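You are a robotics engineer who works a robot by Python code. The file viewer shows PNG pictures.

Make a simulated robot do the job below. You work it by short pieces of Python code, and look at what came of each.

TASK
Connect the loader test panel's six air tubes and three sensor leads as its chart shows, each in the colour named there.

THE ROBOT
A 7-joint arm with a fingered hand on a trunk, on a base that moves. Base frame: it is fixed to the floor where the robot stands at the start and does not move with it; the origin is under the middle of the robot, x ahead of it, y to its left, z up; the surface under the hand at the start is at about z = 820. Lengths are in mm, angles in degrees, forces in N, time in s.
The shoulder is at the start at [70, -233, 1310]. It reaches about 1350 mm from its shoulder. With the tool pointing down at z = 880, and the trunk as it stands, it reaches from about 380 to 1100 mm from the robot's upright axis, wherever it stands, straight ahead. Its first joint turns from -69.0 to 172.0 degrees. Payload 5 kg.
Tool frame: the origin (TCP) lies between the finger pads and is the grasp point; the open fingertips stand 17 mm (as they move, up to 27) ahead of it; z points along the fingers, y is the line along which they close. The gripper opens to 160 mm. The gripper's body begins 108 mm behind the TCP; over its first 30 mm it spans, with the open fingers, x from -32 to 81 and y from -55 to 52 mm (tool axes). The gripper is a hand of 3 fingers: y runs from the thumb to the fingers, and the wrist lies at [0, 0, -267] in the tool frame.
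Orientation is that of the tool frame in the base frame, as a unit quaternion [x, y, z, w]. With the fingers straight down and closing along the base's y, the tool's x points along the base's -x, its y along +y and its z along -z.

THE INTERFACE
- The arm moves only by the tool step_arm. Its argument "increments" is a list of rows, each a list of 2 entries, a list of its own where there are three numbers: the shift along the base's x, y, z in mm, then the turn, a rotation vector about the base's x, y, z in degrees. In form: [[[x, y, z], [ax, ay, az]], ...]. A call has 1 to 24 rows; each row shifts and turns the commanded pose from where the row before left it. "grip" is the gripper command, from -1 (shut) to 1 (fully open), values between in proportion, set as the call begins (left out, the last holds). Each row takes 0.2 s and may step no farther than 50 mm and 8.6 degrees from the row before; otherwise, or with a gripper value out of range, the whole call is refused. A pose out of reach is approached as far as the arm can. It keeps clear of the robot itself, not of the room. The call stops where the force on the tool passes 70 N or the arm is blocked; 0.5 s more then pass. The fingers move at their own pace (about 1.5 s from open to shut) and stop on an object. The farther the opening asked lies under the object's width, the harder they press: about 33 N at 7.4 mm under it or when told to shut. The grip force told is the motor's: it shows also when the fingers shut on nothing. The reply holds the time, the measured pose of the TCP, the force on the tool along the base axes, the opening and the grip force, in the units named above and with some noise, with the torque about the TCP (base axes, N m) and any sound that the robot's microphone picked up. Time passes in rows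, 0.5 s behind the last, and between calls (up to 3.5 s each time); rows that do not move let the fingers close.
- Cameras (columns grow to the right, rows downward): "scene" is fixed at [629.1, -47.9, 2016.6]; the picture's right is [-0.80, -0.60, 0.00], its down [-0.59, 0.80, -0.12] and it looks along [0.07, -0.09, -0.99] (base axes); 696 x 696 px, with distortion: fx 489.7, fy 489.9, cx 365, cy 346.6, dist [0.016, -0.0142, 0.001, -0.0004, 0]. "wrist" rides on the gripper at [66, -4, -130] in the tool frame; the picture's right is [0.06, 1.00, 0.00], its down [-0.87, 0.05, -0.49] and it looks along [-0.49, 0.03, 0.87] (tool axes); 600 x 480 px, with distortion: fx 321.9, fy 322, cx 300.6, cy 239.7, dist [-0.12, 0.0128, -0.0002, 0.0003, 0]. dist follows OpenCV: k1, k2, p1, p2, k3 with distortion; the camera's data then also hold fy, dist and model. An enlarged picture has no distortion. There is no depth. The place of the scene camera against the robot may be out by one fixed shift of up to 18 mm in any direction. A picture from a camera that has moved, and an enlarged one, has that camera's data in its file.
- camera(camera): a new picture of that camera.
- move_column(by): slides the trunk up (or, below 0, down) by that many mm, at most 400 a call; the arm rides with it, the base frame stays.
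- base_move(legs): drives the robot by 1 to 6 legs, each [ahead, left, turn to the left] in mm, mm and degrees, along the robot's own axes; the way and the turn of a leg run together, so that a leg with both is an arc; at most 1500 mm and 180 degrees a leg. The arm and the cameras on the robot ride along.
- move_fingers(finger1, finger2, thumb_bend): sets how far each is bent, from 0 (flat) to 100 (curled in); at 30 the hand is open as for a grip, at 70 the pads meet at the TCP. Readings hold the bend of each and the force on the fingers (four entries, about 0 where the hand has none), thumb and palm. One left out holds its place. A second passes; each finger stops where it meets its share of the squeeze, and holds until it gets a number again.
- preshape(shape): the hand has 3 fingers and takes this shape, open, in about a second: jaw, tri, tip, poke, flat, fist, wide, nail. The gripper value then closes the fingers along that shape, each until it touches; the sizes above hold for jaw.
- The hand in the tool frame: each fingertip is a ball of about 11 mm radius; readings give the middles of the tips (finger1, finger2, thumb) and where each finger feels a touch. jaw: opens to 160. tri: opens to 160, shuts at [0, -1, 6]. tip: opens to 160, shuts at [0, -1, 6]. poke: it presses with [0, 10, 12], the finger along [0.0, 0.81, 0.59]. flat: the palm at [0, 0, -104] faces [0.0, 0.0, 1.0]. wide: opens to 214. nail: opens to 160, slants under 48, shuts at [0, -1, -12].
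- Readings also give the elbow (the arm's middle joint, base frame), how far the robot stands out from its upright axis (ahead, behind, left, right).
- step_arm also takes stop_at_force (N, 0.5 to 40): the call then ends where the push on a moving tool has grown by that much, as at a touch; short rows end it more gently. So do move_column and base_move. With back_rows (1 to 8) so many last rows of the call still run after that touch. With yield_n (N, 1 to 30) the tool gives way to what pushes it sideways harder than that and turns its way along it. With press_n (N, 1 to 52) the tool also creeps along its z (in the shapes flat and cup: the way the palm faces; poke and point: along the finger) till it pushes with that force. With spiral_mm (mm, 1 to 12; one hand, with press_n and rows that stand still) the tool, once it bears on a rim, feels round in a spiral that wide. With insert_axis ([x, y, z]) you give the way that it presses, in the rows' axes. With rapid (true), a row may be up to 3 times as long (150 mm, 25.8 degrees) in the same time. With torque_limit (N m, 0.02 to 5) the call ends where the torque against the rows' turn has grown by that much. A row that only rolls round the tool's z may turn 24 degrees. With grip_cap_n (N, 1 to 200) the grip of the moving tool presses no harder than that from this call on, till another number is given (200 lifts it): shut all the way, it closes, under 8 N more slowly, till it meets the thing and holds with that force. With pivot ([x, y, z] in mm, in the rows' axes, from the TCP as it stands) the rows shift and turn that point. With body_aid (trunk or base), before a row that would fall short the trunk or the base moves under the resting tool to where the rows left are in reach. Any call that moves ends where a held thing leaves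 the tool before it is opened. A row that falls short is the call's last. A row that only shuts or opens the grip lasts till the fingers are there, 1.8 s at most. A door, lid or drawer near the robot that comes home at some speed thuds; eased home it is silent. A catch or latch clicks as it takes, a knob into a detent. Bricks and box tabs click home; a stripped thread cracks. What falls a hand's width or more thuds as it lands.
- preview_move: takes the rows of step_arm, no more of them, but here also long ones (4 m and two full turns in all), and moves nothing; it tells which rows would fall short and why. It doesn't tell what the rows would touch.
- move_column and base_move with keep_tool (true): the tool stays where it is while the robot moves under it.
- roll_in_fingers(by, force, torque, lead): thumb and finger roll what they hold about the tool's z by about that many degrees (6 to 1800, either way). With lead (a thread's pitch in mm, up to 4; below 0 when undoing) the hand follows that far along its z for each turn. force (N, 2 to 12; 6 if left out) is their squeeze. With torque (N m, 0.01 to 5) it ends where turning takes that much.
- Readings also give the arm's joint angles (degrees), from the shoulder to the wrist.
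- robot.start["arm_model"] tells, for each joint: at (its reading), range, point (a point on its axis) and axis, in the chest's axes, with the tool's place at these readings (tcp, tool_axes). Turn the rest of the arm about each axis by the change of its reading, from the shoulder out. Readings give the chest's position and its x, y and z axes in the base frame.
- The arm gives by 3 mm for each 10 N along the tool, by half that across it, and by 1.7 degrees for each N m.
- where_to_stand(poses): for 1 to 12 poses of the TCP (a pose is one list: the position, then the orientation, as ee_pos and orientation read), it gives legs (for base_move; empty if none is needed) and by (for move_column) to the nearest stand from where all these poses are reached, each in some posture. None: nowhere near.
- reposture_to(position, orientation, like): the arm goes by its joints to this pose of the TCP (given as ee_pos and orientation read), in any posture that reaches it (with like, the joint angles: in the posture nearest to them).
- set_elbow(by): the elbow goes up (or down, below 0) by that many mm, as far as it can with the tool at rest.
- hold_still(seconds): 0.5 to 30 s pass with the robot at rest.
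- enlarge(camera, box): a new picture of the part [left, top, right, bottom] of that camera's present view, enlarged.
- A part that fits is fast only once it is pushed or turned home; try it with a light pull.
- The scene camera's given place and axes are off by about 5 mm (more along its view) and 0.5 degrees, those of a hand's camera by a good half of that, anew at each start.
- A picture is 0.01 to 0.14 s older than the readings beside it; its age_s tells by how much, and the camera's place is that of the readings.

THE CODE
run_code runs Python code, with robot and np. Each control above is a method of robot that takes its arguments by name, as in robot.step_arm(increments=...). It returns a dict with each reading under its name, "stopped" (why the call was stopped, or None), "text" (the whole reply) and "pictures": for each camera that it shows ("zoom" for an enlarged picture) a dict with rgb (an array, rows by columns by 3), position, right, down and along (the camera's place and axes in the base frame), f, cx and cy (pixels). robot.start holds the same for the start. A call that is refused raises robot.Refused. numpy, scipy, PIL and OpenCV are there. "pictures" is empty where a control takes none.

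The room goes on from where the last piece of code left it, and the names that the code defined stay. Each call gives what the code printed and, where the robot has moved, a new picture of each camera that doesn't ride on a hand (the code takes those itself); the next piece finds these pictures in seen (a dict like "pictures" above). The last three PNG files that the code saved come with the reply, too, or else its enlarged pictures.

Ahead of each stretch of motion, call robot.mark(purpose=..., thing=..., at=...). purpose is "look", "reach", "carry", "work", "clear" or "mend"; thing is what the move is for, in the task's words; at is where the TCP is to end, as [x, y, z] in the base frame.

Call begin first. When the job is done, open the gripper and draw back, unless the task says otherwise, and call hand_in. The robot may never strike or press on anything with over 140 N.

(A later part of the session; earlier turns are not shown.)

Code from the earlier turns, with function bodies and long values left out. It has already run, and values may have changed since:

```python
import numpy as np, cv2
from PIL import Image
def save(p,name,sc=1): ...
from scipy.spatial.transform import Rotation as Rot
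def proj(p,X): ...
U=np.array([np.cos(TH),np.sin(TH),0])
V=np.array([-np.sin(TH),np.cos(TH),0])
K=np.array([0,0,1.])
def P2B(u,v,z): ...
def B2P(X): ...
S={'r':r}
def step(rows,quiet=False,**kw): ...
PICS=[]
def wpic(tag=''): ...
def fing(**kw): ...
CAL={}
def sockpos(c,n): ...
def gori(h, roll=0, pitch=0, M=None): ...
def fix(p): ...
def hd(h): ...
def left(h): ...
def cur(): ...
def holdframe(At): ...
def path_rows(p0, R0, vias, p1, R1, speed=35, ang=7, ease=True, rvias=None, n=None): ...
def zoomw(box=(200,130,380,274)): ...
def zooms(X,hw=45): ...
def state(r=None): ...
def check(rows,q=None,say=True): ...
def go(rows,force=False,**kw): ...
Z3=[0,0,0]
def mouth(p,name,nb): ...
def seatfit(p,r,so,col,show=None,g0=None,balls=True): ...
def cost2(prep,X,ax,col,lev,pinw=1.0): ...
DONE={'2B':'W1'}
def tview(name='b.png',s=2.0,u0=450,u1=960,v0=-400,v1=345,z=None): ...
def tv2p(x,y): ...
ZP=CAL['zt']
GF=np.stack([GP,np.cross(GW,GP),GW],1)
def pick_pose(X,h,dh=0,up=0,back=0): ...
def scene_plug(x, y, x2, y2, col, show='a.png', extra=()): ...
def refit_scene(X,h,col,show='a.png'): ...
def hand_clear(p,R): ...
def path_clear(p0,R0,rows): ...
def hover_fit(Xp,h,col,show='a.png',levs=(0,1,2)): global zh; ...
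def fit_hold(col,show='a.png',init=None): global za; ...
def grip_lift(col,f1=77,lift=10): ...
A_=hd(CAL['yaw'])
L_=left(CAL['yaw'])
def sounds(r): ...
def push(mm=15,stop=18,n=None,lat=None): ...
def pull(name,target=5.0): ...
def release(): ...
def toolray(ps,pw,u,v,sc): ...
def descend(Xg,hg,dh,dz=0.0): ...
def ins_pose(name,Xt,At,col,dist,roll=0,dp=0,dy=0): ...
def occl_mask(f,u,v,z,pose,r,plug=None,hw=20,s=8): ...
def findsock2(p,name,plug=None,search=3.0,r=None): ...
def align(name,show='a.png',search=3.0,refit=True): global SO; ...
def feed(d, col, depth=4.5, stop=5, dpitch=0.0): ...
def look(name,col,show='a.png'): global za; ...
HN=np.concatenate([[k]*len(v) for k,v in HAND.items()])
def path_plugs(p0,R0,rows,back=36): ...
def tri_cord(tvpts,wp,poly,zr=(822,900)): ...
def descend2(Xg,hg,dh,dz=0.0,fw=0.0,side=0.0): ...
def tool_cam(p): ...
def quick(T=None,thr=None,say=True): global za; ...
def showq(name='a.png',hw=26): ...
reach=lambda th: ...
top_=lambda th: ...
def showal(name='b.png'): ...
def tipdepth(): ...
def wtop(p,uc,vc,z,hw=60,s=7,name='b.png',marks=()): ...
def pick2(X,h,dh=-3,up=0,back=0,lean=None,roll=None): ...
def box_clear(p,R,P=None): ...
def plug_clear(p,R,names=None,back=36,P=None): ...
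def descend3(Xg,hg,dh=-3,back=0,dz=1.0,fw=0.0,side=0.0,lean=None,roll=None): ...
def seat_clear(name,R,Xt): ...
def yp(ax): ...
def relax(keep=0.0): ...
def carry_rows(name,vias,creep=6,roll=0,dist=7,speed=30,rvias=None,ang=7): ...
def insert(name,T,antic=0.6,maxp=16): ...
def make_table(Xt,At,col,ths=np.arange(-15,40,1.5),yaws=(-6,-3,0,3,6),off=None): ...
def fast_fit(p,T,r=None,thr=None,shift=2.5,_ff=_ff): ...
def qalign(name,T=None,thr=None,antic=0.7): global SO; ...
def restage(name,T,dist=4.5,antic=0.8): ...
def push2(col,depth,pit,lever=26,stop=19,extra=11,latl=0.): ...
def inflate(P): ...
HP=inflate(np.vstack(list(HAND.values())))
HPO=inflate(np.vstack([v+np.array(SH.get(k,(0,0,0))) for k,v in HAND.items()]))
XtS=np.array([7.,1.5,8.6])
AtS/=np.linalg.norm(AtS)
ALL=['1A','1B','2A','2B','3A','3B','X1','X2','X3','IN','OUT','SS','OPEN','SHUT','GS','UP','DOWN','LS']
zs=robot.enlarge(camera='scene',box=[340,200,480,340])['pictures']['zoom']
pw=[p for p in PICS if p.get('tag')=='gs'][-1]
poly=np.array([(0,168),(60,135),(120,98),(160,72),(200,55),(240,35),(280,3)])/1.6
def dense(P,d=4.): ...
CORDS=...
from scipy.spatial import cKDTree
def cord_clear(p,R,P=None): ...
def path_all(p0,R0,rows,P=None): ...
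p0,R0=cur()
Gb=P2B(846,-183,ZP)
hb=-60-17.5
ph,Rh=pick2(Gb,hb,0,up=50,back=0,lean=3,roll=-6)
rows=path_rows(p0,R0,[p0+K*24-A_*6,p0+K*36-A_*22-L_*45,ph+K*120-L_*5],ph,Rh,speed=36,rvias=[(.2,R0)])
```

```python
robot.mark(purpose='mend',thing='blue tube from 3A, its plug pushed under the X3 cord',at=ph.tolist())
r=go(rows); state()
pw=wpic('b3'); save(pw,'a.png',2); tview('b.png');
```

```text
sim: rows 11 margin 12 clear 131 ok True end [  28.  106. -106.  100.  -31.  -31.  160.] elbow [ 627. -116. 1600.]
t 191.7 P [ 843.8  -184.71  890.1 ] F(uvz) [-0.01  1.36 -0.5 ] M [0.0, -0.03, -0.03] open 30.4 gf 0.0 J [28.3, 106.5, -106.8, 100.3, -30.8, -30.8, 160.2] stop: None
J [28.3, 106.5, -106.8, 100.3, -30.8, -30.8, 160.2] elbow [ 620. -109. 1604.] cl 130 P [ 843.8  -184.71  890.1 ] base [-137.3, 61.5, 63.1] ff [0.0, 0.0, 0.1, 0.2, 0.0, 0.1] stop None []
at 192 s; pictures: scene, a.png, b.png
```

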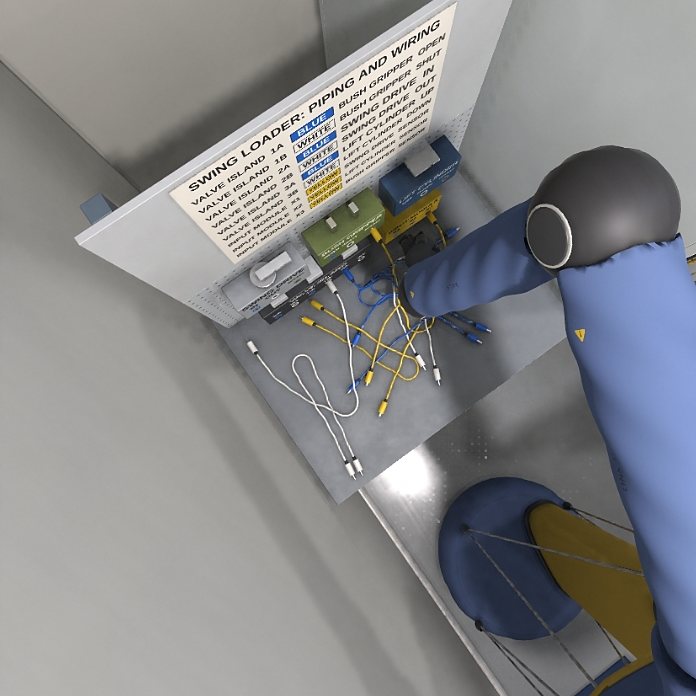

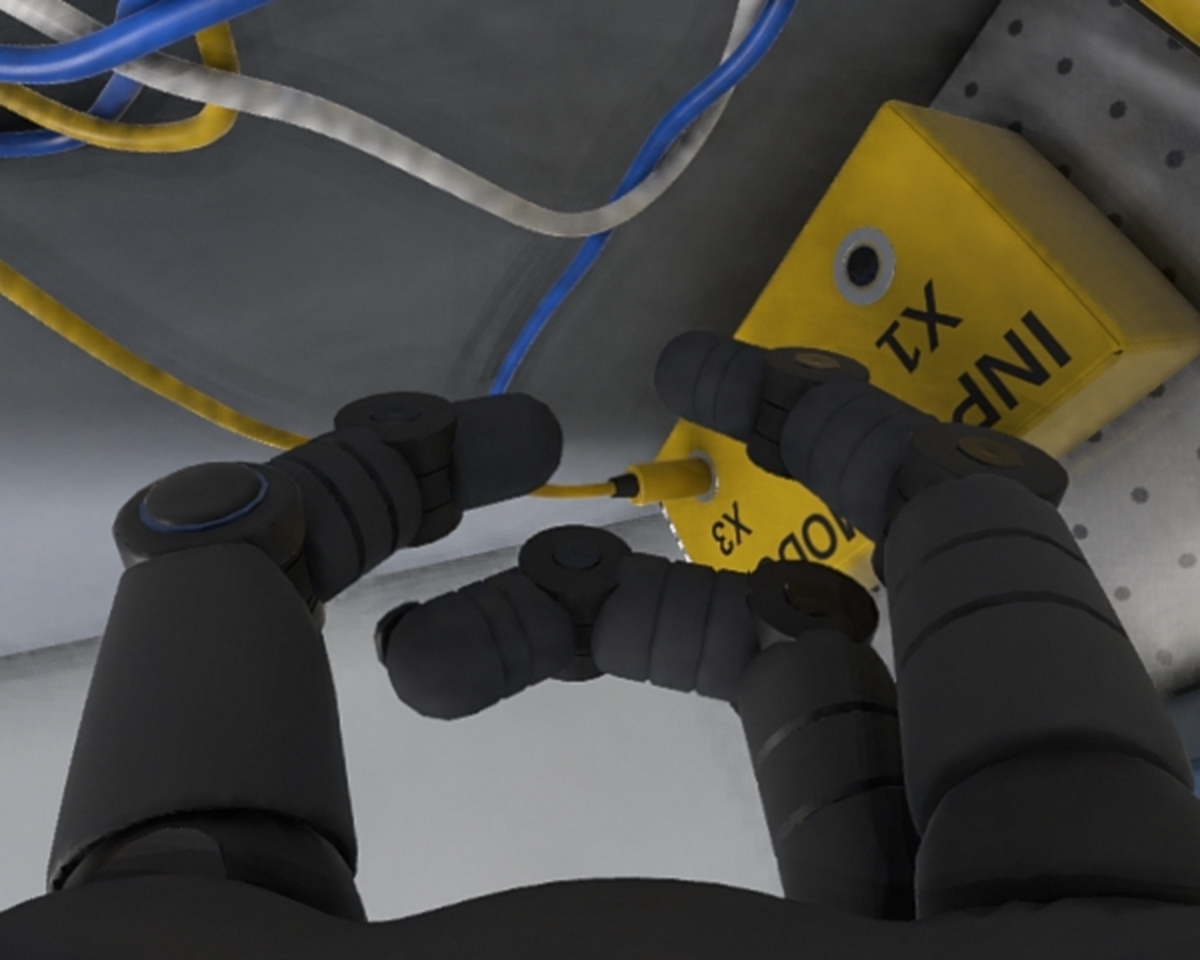

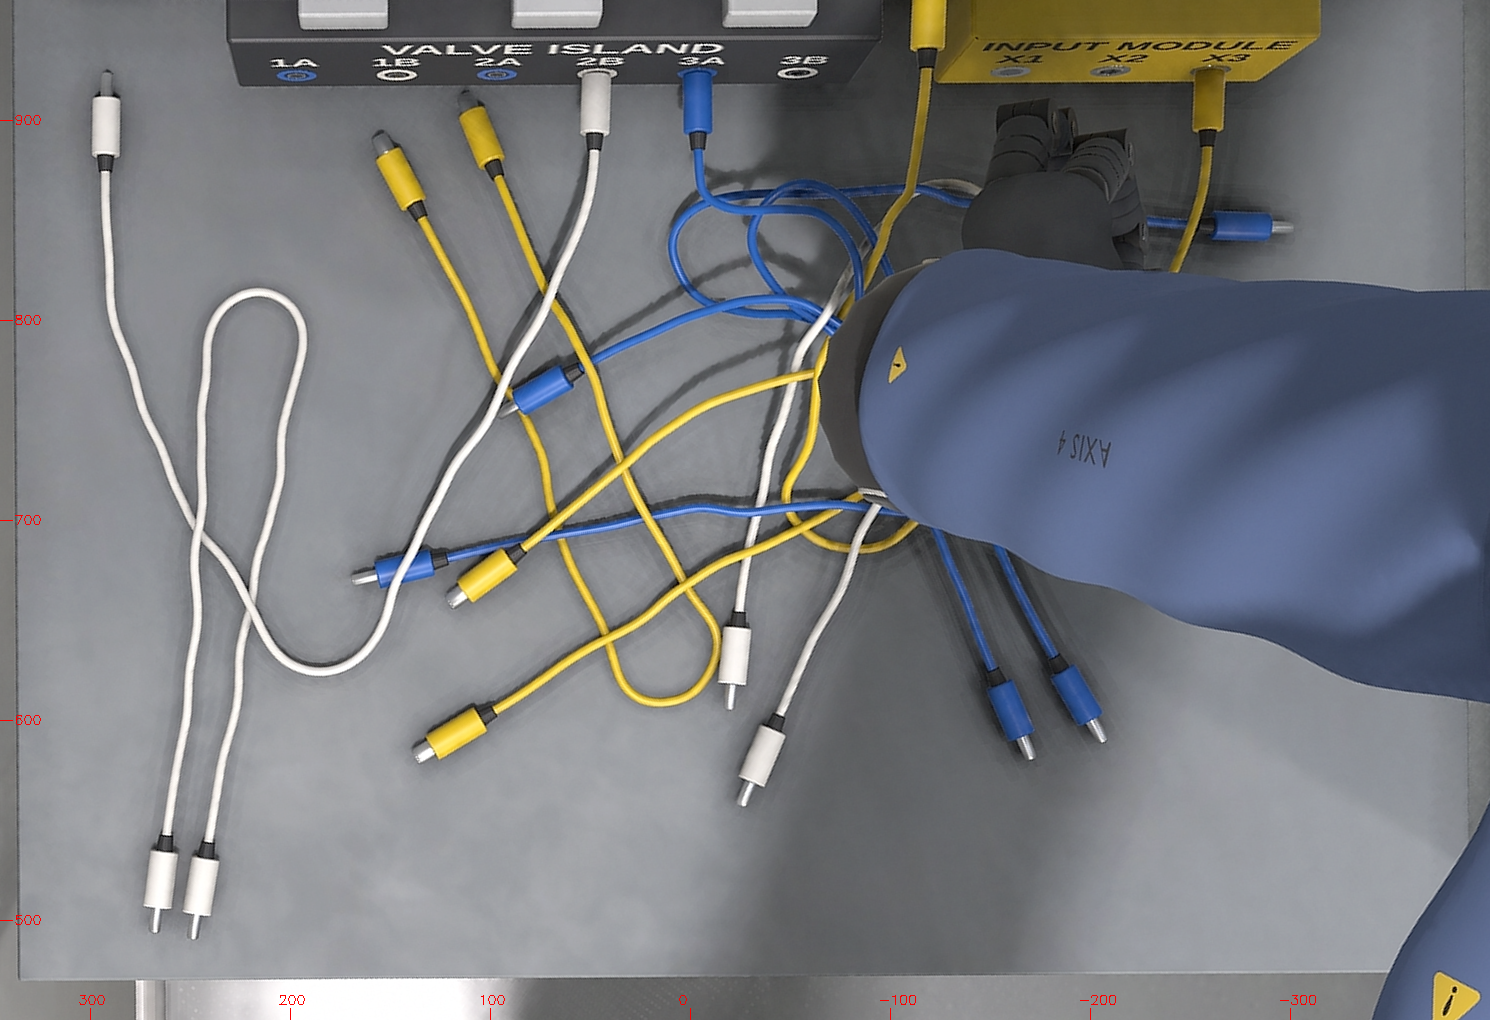

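```python
def wray(p,px):
    f=fix(p); x=np.array([[px]],np.float64); Km=np.array([[f['f'],0,f['cx']],[0,f.get('fy',f['f']),f['cy']],[0,0,1]]); n=cv2.undistortPoints(x,Km,np.array(f.get('dist',[0]*5) if f.get('dist') is not None else [0]*5,float))[0,0]
    d=np.array(f['right'])*n[0]+np.array(f['down'])*n[1]+np.array(f['along']); return np.array(f['position']),d/np.linalg.norm(d)
def tri2(pa,pts,pb,poly,rng=(60,330)):
    f=fix(pb); poly=np.array(poly,float); dn=np.vstack([np.linspace(a,b,30) for a,b in zip(poly[:-1],poly[1:])]); out=[]
    for px in pts:
        o,d=wray(pa,px); s=np.arange(*rng,.5); Xs=o+d*s[:,None]; ok=Xs[:,2]>818; Xs=Xs[ok]; e=np.linalg.norm(proj(f,Xs)[:,None]-dn[None],axis=2).min(1); i=e.argmin(); g=Xs[e<e[i]+1.0]
        out.append(Xs[i]); print(px,B2P(Xs[i]).round(1),e[i].round(1),'z range',g[:,2].min().round(),g[:,2].max().round())
    return np.array(out)
pg_=[p for p in PICS if p.get('tag')=='gs'][-1]
poly=np.array([(0,168),(60,135),(120,98),(160,72),(200,55),(240,35),(280,3)])/1.6
BB=tri2(pw,[(250,194),(265,165),(280,143),(297,120),(310,97),(335,64),(365,37)],pg_,poly)
for px in [(250,194),(265,165),(280,143),(297,120)]:
    o,d=wray(pw,px); print([B2P(o+d*(z-o[2])/d[2]).round().tolist() for z in (822,830,838)])
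z=zoomw((220,70,360,210)); save(z,'a.png',1.5)
```

```text
(250, 194) [ 843.2 -222.8  840.2] 2.8 z range 837.0 843.0
(265, 165) [ 852.  -206.6  832.4] 0.3 z range 830.0 835.0
(280, 143) [ 853.3 -184.3  838.1] 0.4 z range 835.0 840.0
(297, 120) [ 853.1 -162.7  846. ] 0.4 z range 843.0 847.0
(310, 97) [ 854.4 -148.9  847.4] 0.3 z range 846.0 850.0
(335, 64) [ 853.6 -127.6  856. ] 0.4 z range 854.0 858.0
(365, 37) [ 853.  -111.3  866.3] 0.1 z range 865.0 867.0
[[854.0, -246.0, 822.0], [849.0, -236.0, 830.0], [844.0, -226.0, 838.0]]
[[858.0, -218.0, 822.0], [853.0, -209.0, 830.0], [849.0, -201.0, 838.0]]
[[864.0, -199.0, 822.0], [859.0, -192.0, 830.0], [853.0, -184.0, 838.0]]
[[870.0, -182.0, 822.0], [864.0, -175.0, 830.0], [859.0, -169.0, 838.0]]
at 192 s; pictures: a.png
```

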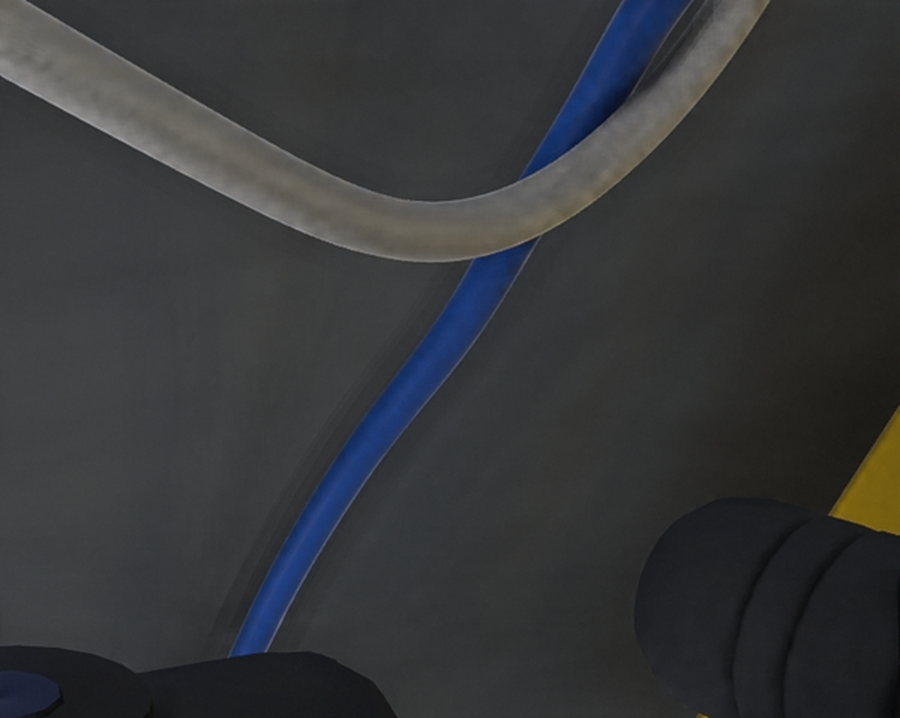

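```python
MID=np.array([7.5,-3.3,-.7]); hb=-66-17.5
Pc=P2B(852.7,-192,835.3)-left(hb)*1.5; Rg=gori(hb,-6,3,GF); pg=Pc-Rg.apply(MID)
p0,R0=cur(); rows=path_rows(p0,R0,[pg+K*20],pg,Rg,speed=15); path_all(p0,R0,rows)
robot.mark(purpose='mend',thing='cord of the blue tube from 3A',at=pg.tolist())
r=go(rows); print(B2P(cur()[0]-pg),r['finger forces'],r.get('touch'))
z1=zoomw((180,130,420,322))
r=fing(finger1=78,thumb_bend=66); print(r.get('touch'))
z2=zoomw((180,130,420,322)); Image.fromarray(np.hstack([(255*(np.asarray(z['rgb'])/255.)**.7).astype(np.uint8) for z in (z1,z2)])).save('a.png')
```

```text
0 [ 848. -190.  883.] box (22.5, 'f1d') wall 185 tab 46 {} {}
1 [ 852. -196.  872.] box (17.4, 'f1d') wall 179 tab 35 {} {'GS': (24, 'cam'), 'X3': (17, 'thd')}
2 [ 854. -199.  859.] box (14.4, 'f1d') wall 178 tab 22 {} {'GS': (16, 'cam'), 'X3': (6, 'thd')}
3 [ 854. -199.  845.] box (13.4, 'f1d') wall 179 tab 8 {} {'GS': (8, 'cam'), 'X3': (3, 'thd')}
4 [ 854. -199.  840.] box (13.0, 'f1d') wall 179 tab 3 {} {'GS': (5, 'cam'), 'X3': (4, 'thd')}
sim: rows 5 margin 5 clear 110 ok True end [  29.  101. -109.   93.  -32.  -26.  167.] elbow [ 640.  -94. 1549.]
t 193.1 P [ 851.57 -198.73  840.6 ] F(uvz) [ 0.19 -0.26  1.1 ] M [0.04, 0.02, 0.04] open 29.9 gf 0.0 J [28.2, 100.4, -108.8, 92.9, -32.6, -25.9, 166.9] stop: None
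[-1.76 -0.21 -2.5 ] [0.0, 0.0, 0.0, 0.0, 0.1, 0.0] None
t 194.0 bend [73.0, 100.0, 66.0] tips [[14.7, 2.6, 0.3], [-14.9, -25.5, -52.4], [-0.2, -12.0, -3.9]] ff [4.2, 0.1, 0.1, 0.1, 0.1, 0.0] gf 2.2 F(uvz) [1.84 0.48 4.  ] stop None
[[20.8, -1.4, 12.4], None, None]
at 194 s; pictures: scene, a.png
```

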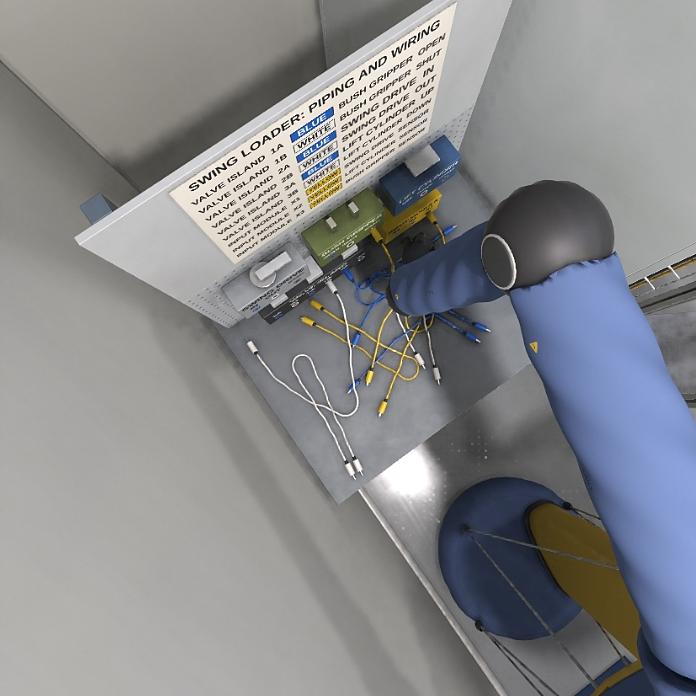

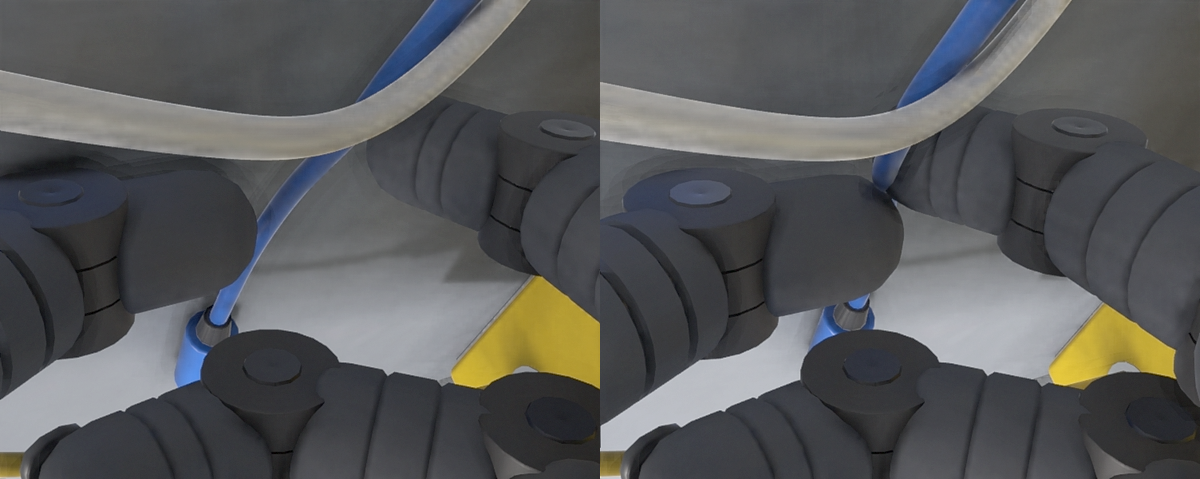

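```python
z=zoomw((240,165,340,265)); Image.fromarray((255*(np.asarray(z['rgb'])/255.)**.55).astype(np.uint8)).resize((1000,1000),Image.LANCZOS).save('a.png')
t,R=cur(); ft=np.array(S['r']['fingertips']); print(B2P(t+R.apply(ft[0])),B2P(t+R.apply(ft[2])),B2P(t+R.apply(S['r']['touch'][0])))
pw2=wpic('b3b'); save(pw2,'b.png',2)
```

```text
[ 856.33 -186.18  832.74] [ 840.47 -199.53  837.54] [ 858.15 -187.13  818.76]
at 194 s; pictures: a.png, b.png
```

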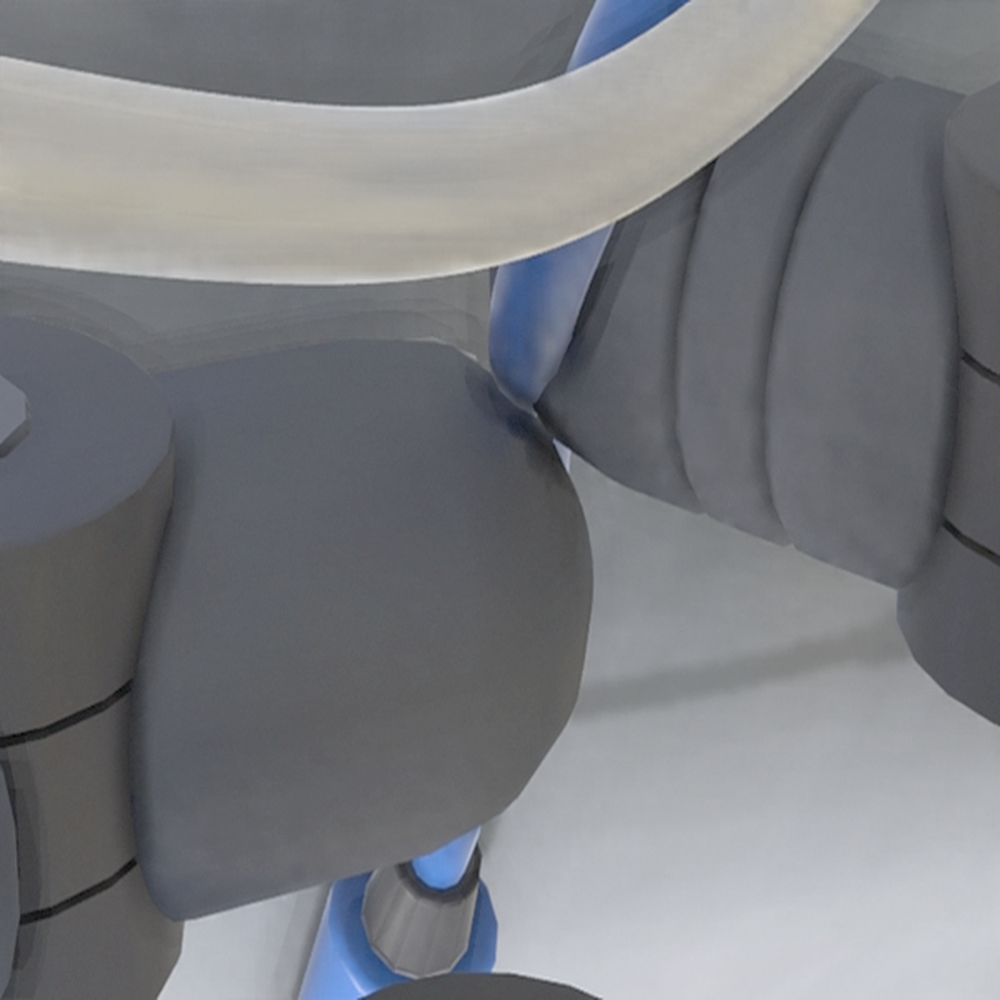

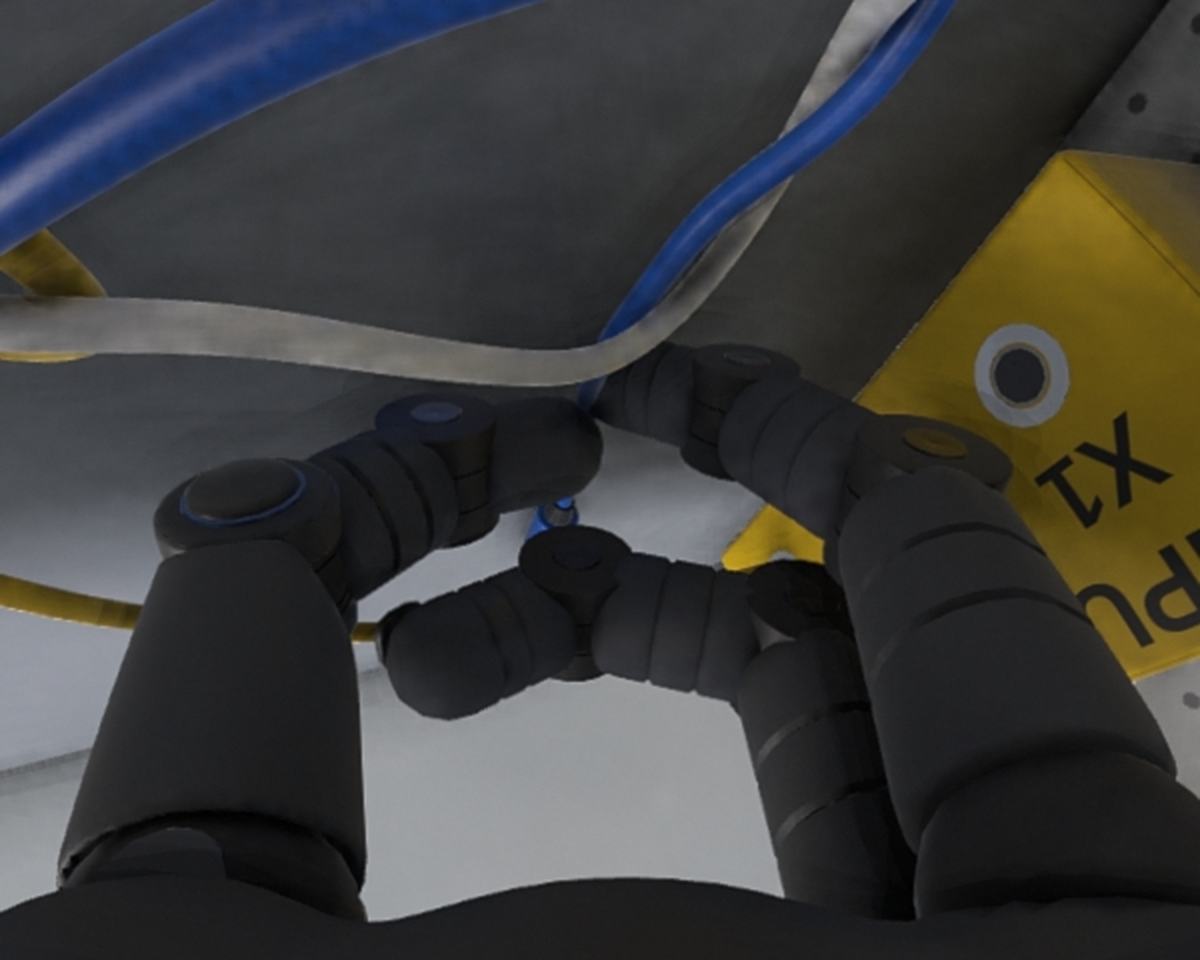

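```python
r=step([[(K*4+V*3).tolist(),Z3],[(K*5+V*8-U*2).tolist(),Z3]]); print(r['finger forces'],r['fingertips'],r.get('touch'))
pw3=wpic('b3c'); save(pw3,'b.png',2); save(zooms(P2B(846,-270,ZP),25),'a.png')
```

```text
t 194.9 P [ 848.68 -189.89  849.  ] F(uvz) [ 0.32 -0.01 -0.7 ] M [0.02, -0.03, -0.02] open 6.8 gf 0.1 J [28.7, 101.4, -107.5, 94.2, -34.4, -26.4, 166.9] stop: None
[0.0, 0.0, 0.0, 0.0, 0.1, 0.0] [[14.7, 2.6, 0.3], [-14.9, -25.5, -52.4], [-0.3, -14.0, -4.2]] None
at 195 s; pictures: scene, b.png, a.png
```

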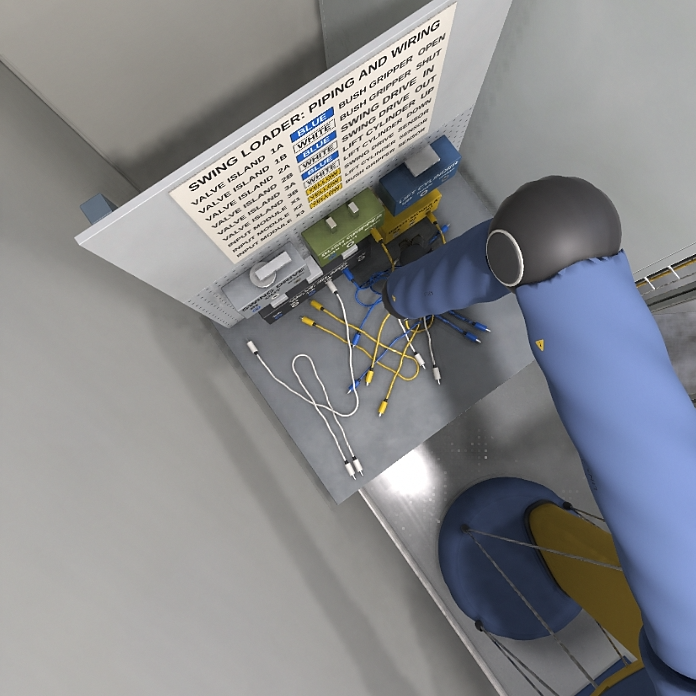

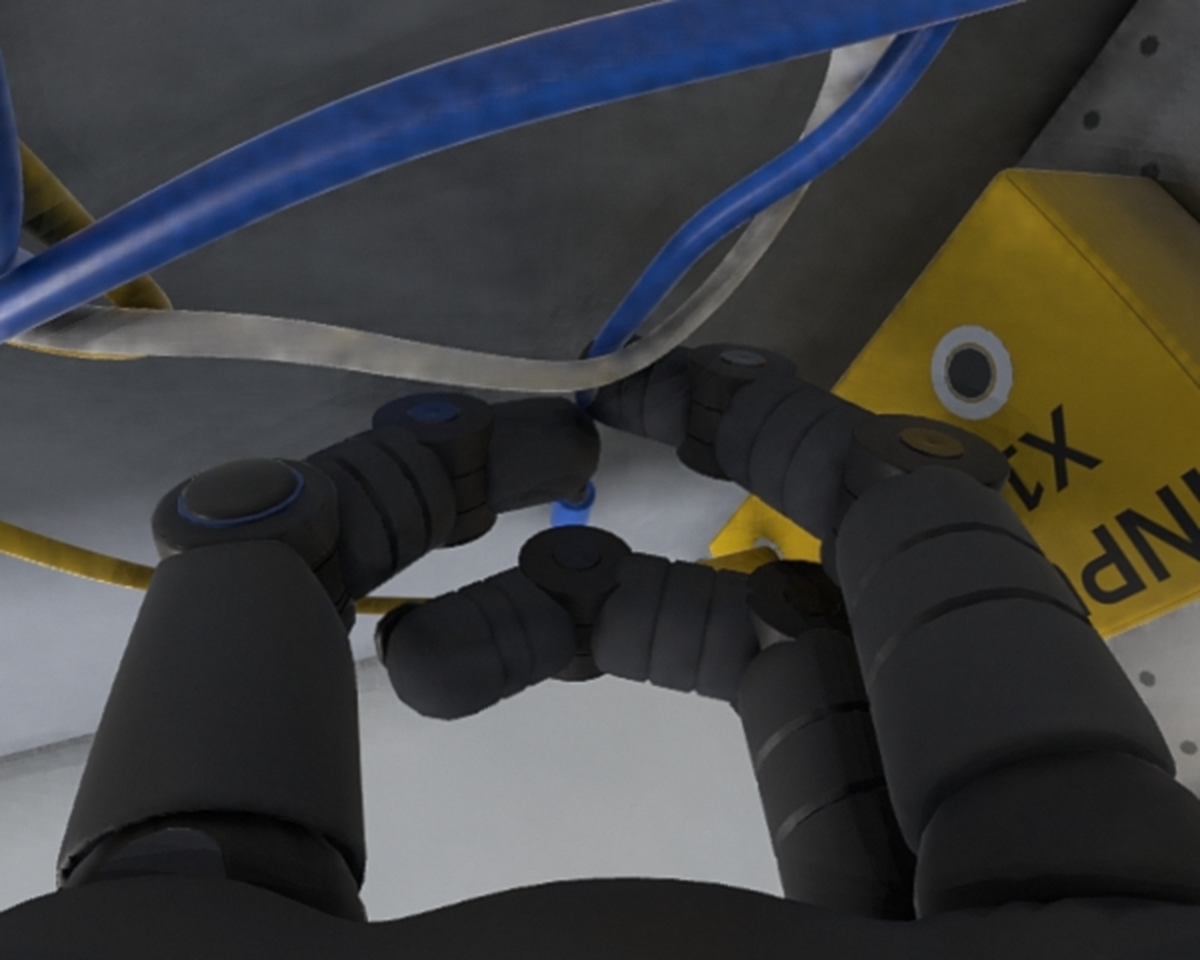

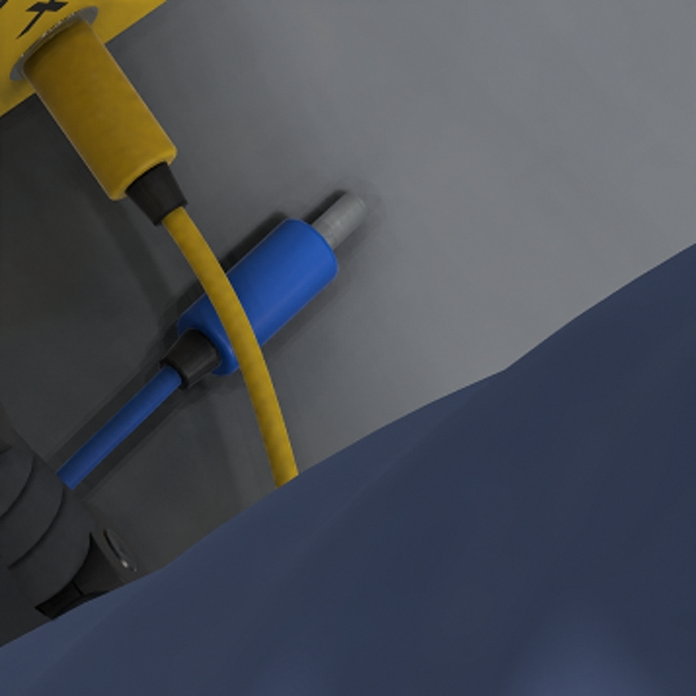

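```python
p0,R0=cur(); m0=p0+R0.apply(MID); print(B2P(m0))
Rm=gori(-58-17.5,-6,0,GF); R1=gori(-40-17.5,-6,2,GF)
pm=P2B(840,-140,858)-Rm.apply(MID); p1=P2B(806,-136,847)-R1.apply(MID)
rows=path_rows(p0,R0,[pm],p1,R1,speed=16,rvias=[(.55,Rm)]); path_all(p0,R0,rows,HP)
robot.mark(purpose='mend',thing='blue tube from 3A, drawn out to a free spot',at=p1.tolist())
r=go(rows); state()
pw=wpic('b3d'); save(pw,'a.png',1.6); tview('b.png');
```

```text
[ 847.46 -183.2   842.28]
0 [ 850. -181.  851.] box (32.0, 'f1d') wall 196 tab 14 {} {'GS': (9, 'palm'), 'X3': (16, 'thd')}
1 [ 849. -168.  857.] box (34.6, 'f1d') wall 208 tab 20 {} {'GS': (4, 'palm')}
2 [ 846. -154.  861.] box (38.4, 'f1d') wall 220 tab 24 {} {'GS': (5, 'palm')}
3 [ 842. -143.  862.] box (44.0, 'f1d') wall 226 tab 25 {} {'GS': (7, 'f1p')}
4 [ 831. -140.  859.] box (57.2, 'f2m') wall 222 tab 22 {} {'GS': (4, 'f1m')}
5 [ 817. -140.  854.] box (72.7, 'f2m') wall 214 tab 17 {} {'GS': (8, 'f1m')}
6 [ 811. -141.  851.] box (78.7, 'f2m') wall 211 tab 14 {} {'GS': (12, 'f1m'), 'X3': (24, 'thd')}
sim: rows 7 margin 6 clear 114 ok True end [  24.  104. -110.  105.  -10.  -40.  139.] elbow [ 631. -104. 1586.]
t 196.8 P [ 811.3  -139.18  853.3 ] F(uvz) [ 0.29  0.09 -0.4 ] M [0.0, 0.05, -0.01] open 7.4 gf 0.0 J [23.3, 103.9, -109.6, 105.0, -10.5, -40.5, 139.4] stop: None
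J [23.3, 103.9, -109.6, 105.0, -10.5, -40.5, 139.4] elbow [ 630.  -93. 1587.] cl 163 P [ 811.3  -139.18  853.3 ] base [-137.3, 61.5, 63.1] ff [0.0, 0.0, 0.0, 0.0, 0.1, 0.1] stop None []
at 197 s; pictures: scene, a.png, b.png
```

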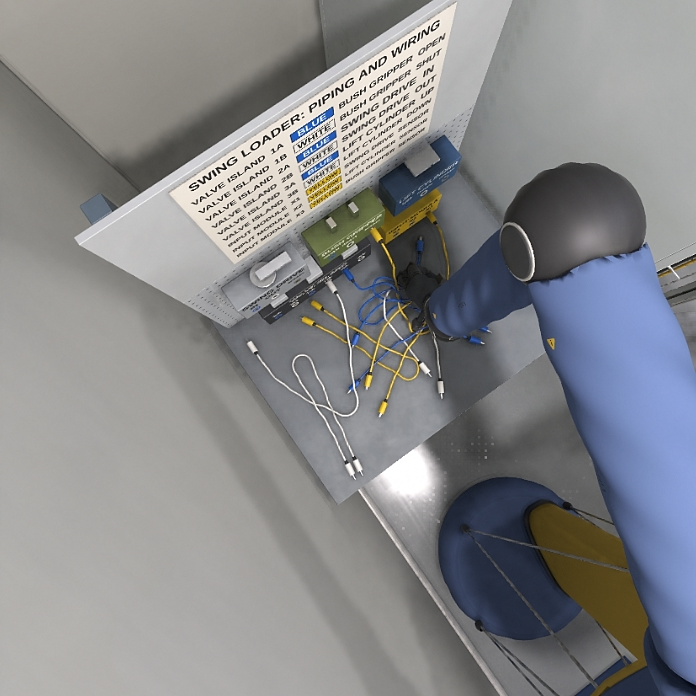

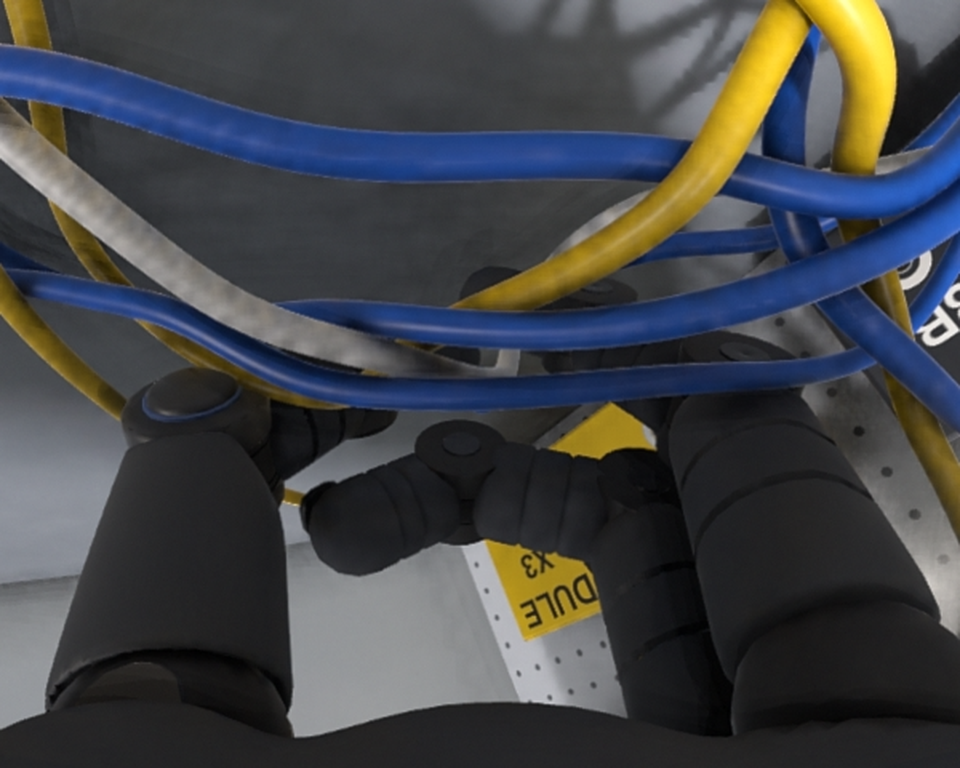

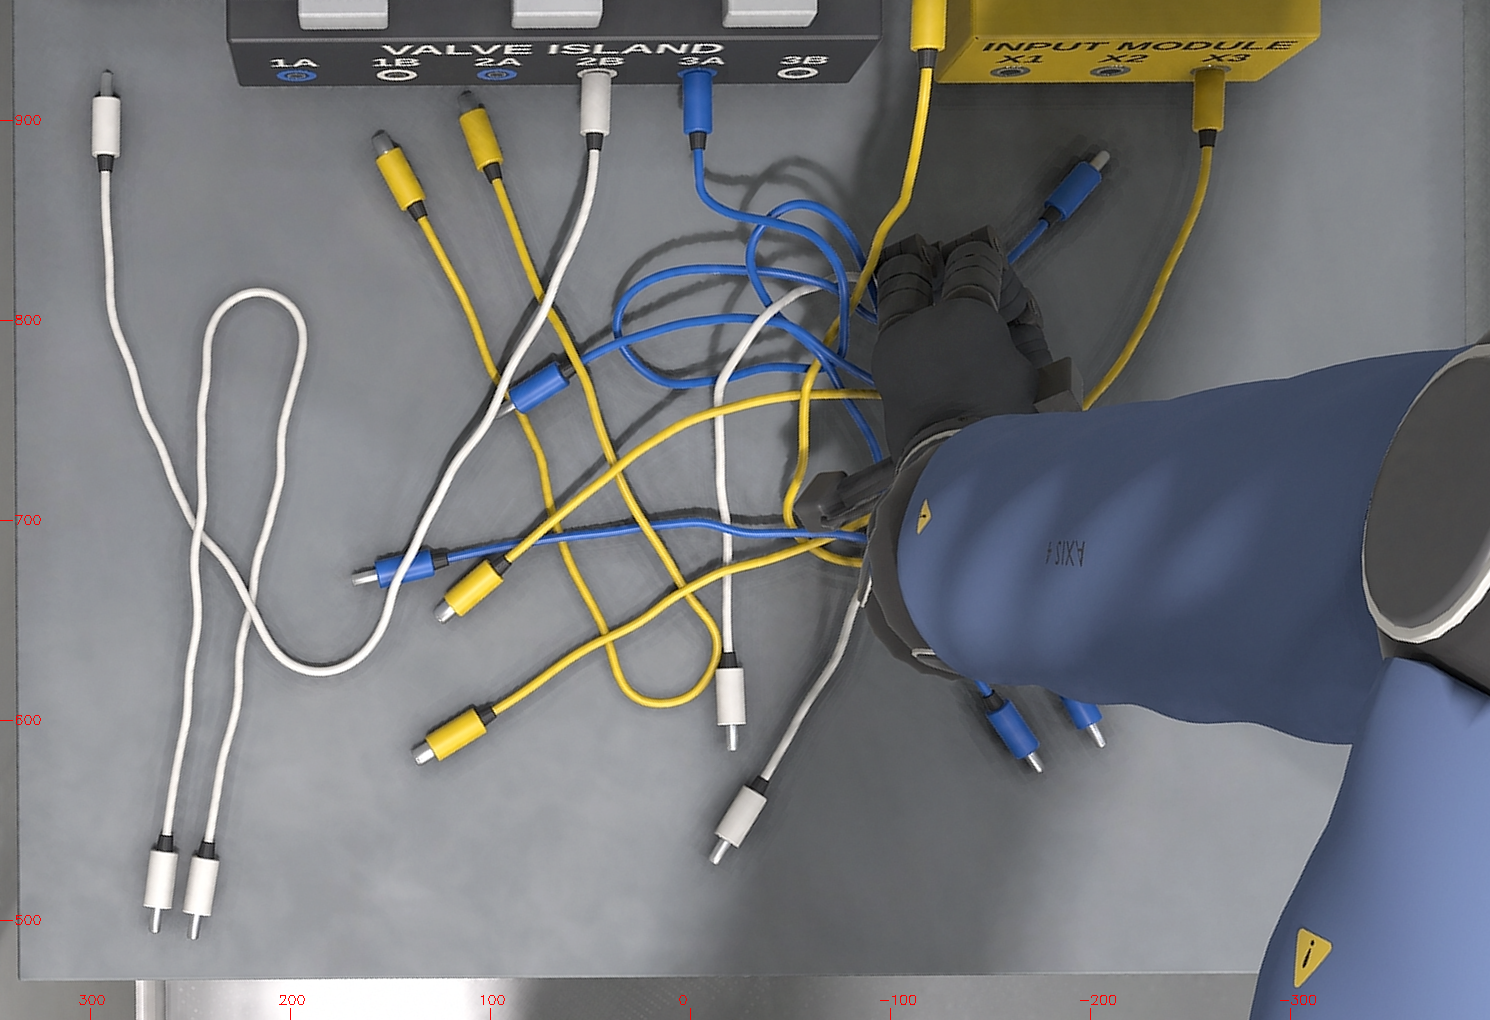

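```python
r=fing(finger1=65,thumb_bend=61)
Xp,h=scene_plug(1048,218,1108,153,'b',show='b.png')
p0,R0=cur(); ph,Rh=pick2(Xp,h,dh=0,up=32,back=10); pg,Rg=pick2(Xp,h,dh=0); print(box_clear(pg,Rg),plug_clear(pg,Rg),cord_clear(pg,Rg))
robot.mark(purpose='reach',thing='free plug of the blue tube from 3A',at=pg.tolist())
rows=path_rows(p0,R0,[p0+K*20+hd(h)*14],ph,Rh,speed=22); path_all(p0,R0,rows)
r=go(rows); state(); print(r['fingertips'])
save(wpic('b3e'),'a.png',1.6); tview('c.png');
```

```text
t 197.7 bend [65.0, 100.0, 62.0] tips [[14.5, 20.3, 5.9], [-14.9, -25.5, -52.4], [-0.1, -21.1, -3.7]] ff [0.0, 0.0, 0.0, 0.0, 0.0, 0.1] gf 0.0 F(uvz) [-0.1  -0.35  0.  ] stop None
plug [ 864.1  -196.48  826.63] heading rel -40.2
(21.8, 'f1d') {} {'X3': (2, 'thmid')}
0 [ 814. -142.  863.] box (65.0, 'f1d') wall 210 tab 26 {} {'GS': (8, 'f1m')}
1 [ 826. -153.  872.] box (54.2, 'f1d') wall 199 tab 34 {} {'GS': (13, 'f1m')}
2 [ 837. -170.  872.] box (43.2, 'f1d') wall 182 tab 32 {} {'X3': (21, 'thd')}
3 [ 848. -187.  870.] box (33.2, 'f1d') wall 165 tab 30 {} {'X3': (9, 'thmid')}
4 [ 852. -194.  870.] box (29.4, 'f1d') wall 158 tab 28 {} {'X3': (4, 'thmid')}
sim: rows 5 margin 33 clear 160 ok True end [  21.  103. -114.  101.   -3.  -44.  138.] elbow [ 634.  -99. 1581.]
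t 199.1 P [ 851.93 -193.89  871.5 ] F(uvz) [ 0.22 -0.35  0.3 ] M [0.0, 0.02, -0.03] open 30.1 gf 0.0 J [20.5, 103.4, -113.7, 101.3, -2.3, -43.3, 138.3] stop: None
J [20.5, 103.4, -113.7, 101.3, -2.3, -43.3, 138.3] elbow [ 630.  -90. 1585.] cl 161 P [ 851.93 -193.89  871.5 ] base [-137.3, 61.5, 63.1] ff [0.1, 0.1, 0.0, 0.1, 0.0, 0.1] stop None []
[[15.0, 20.9, 5.8], [-14.9, -25.5, -52.4], [-0.1, -21.1, -3.7]]
at 199 s; pictures: scene, b.png, a.png, c.png
```

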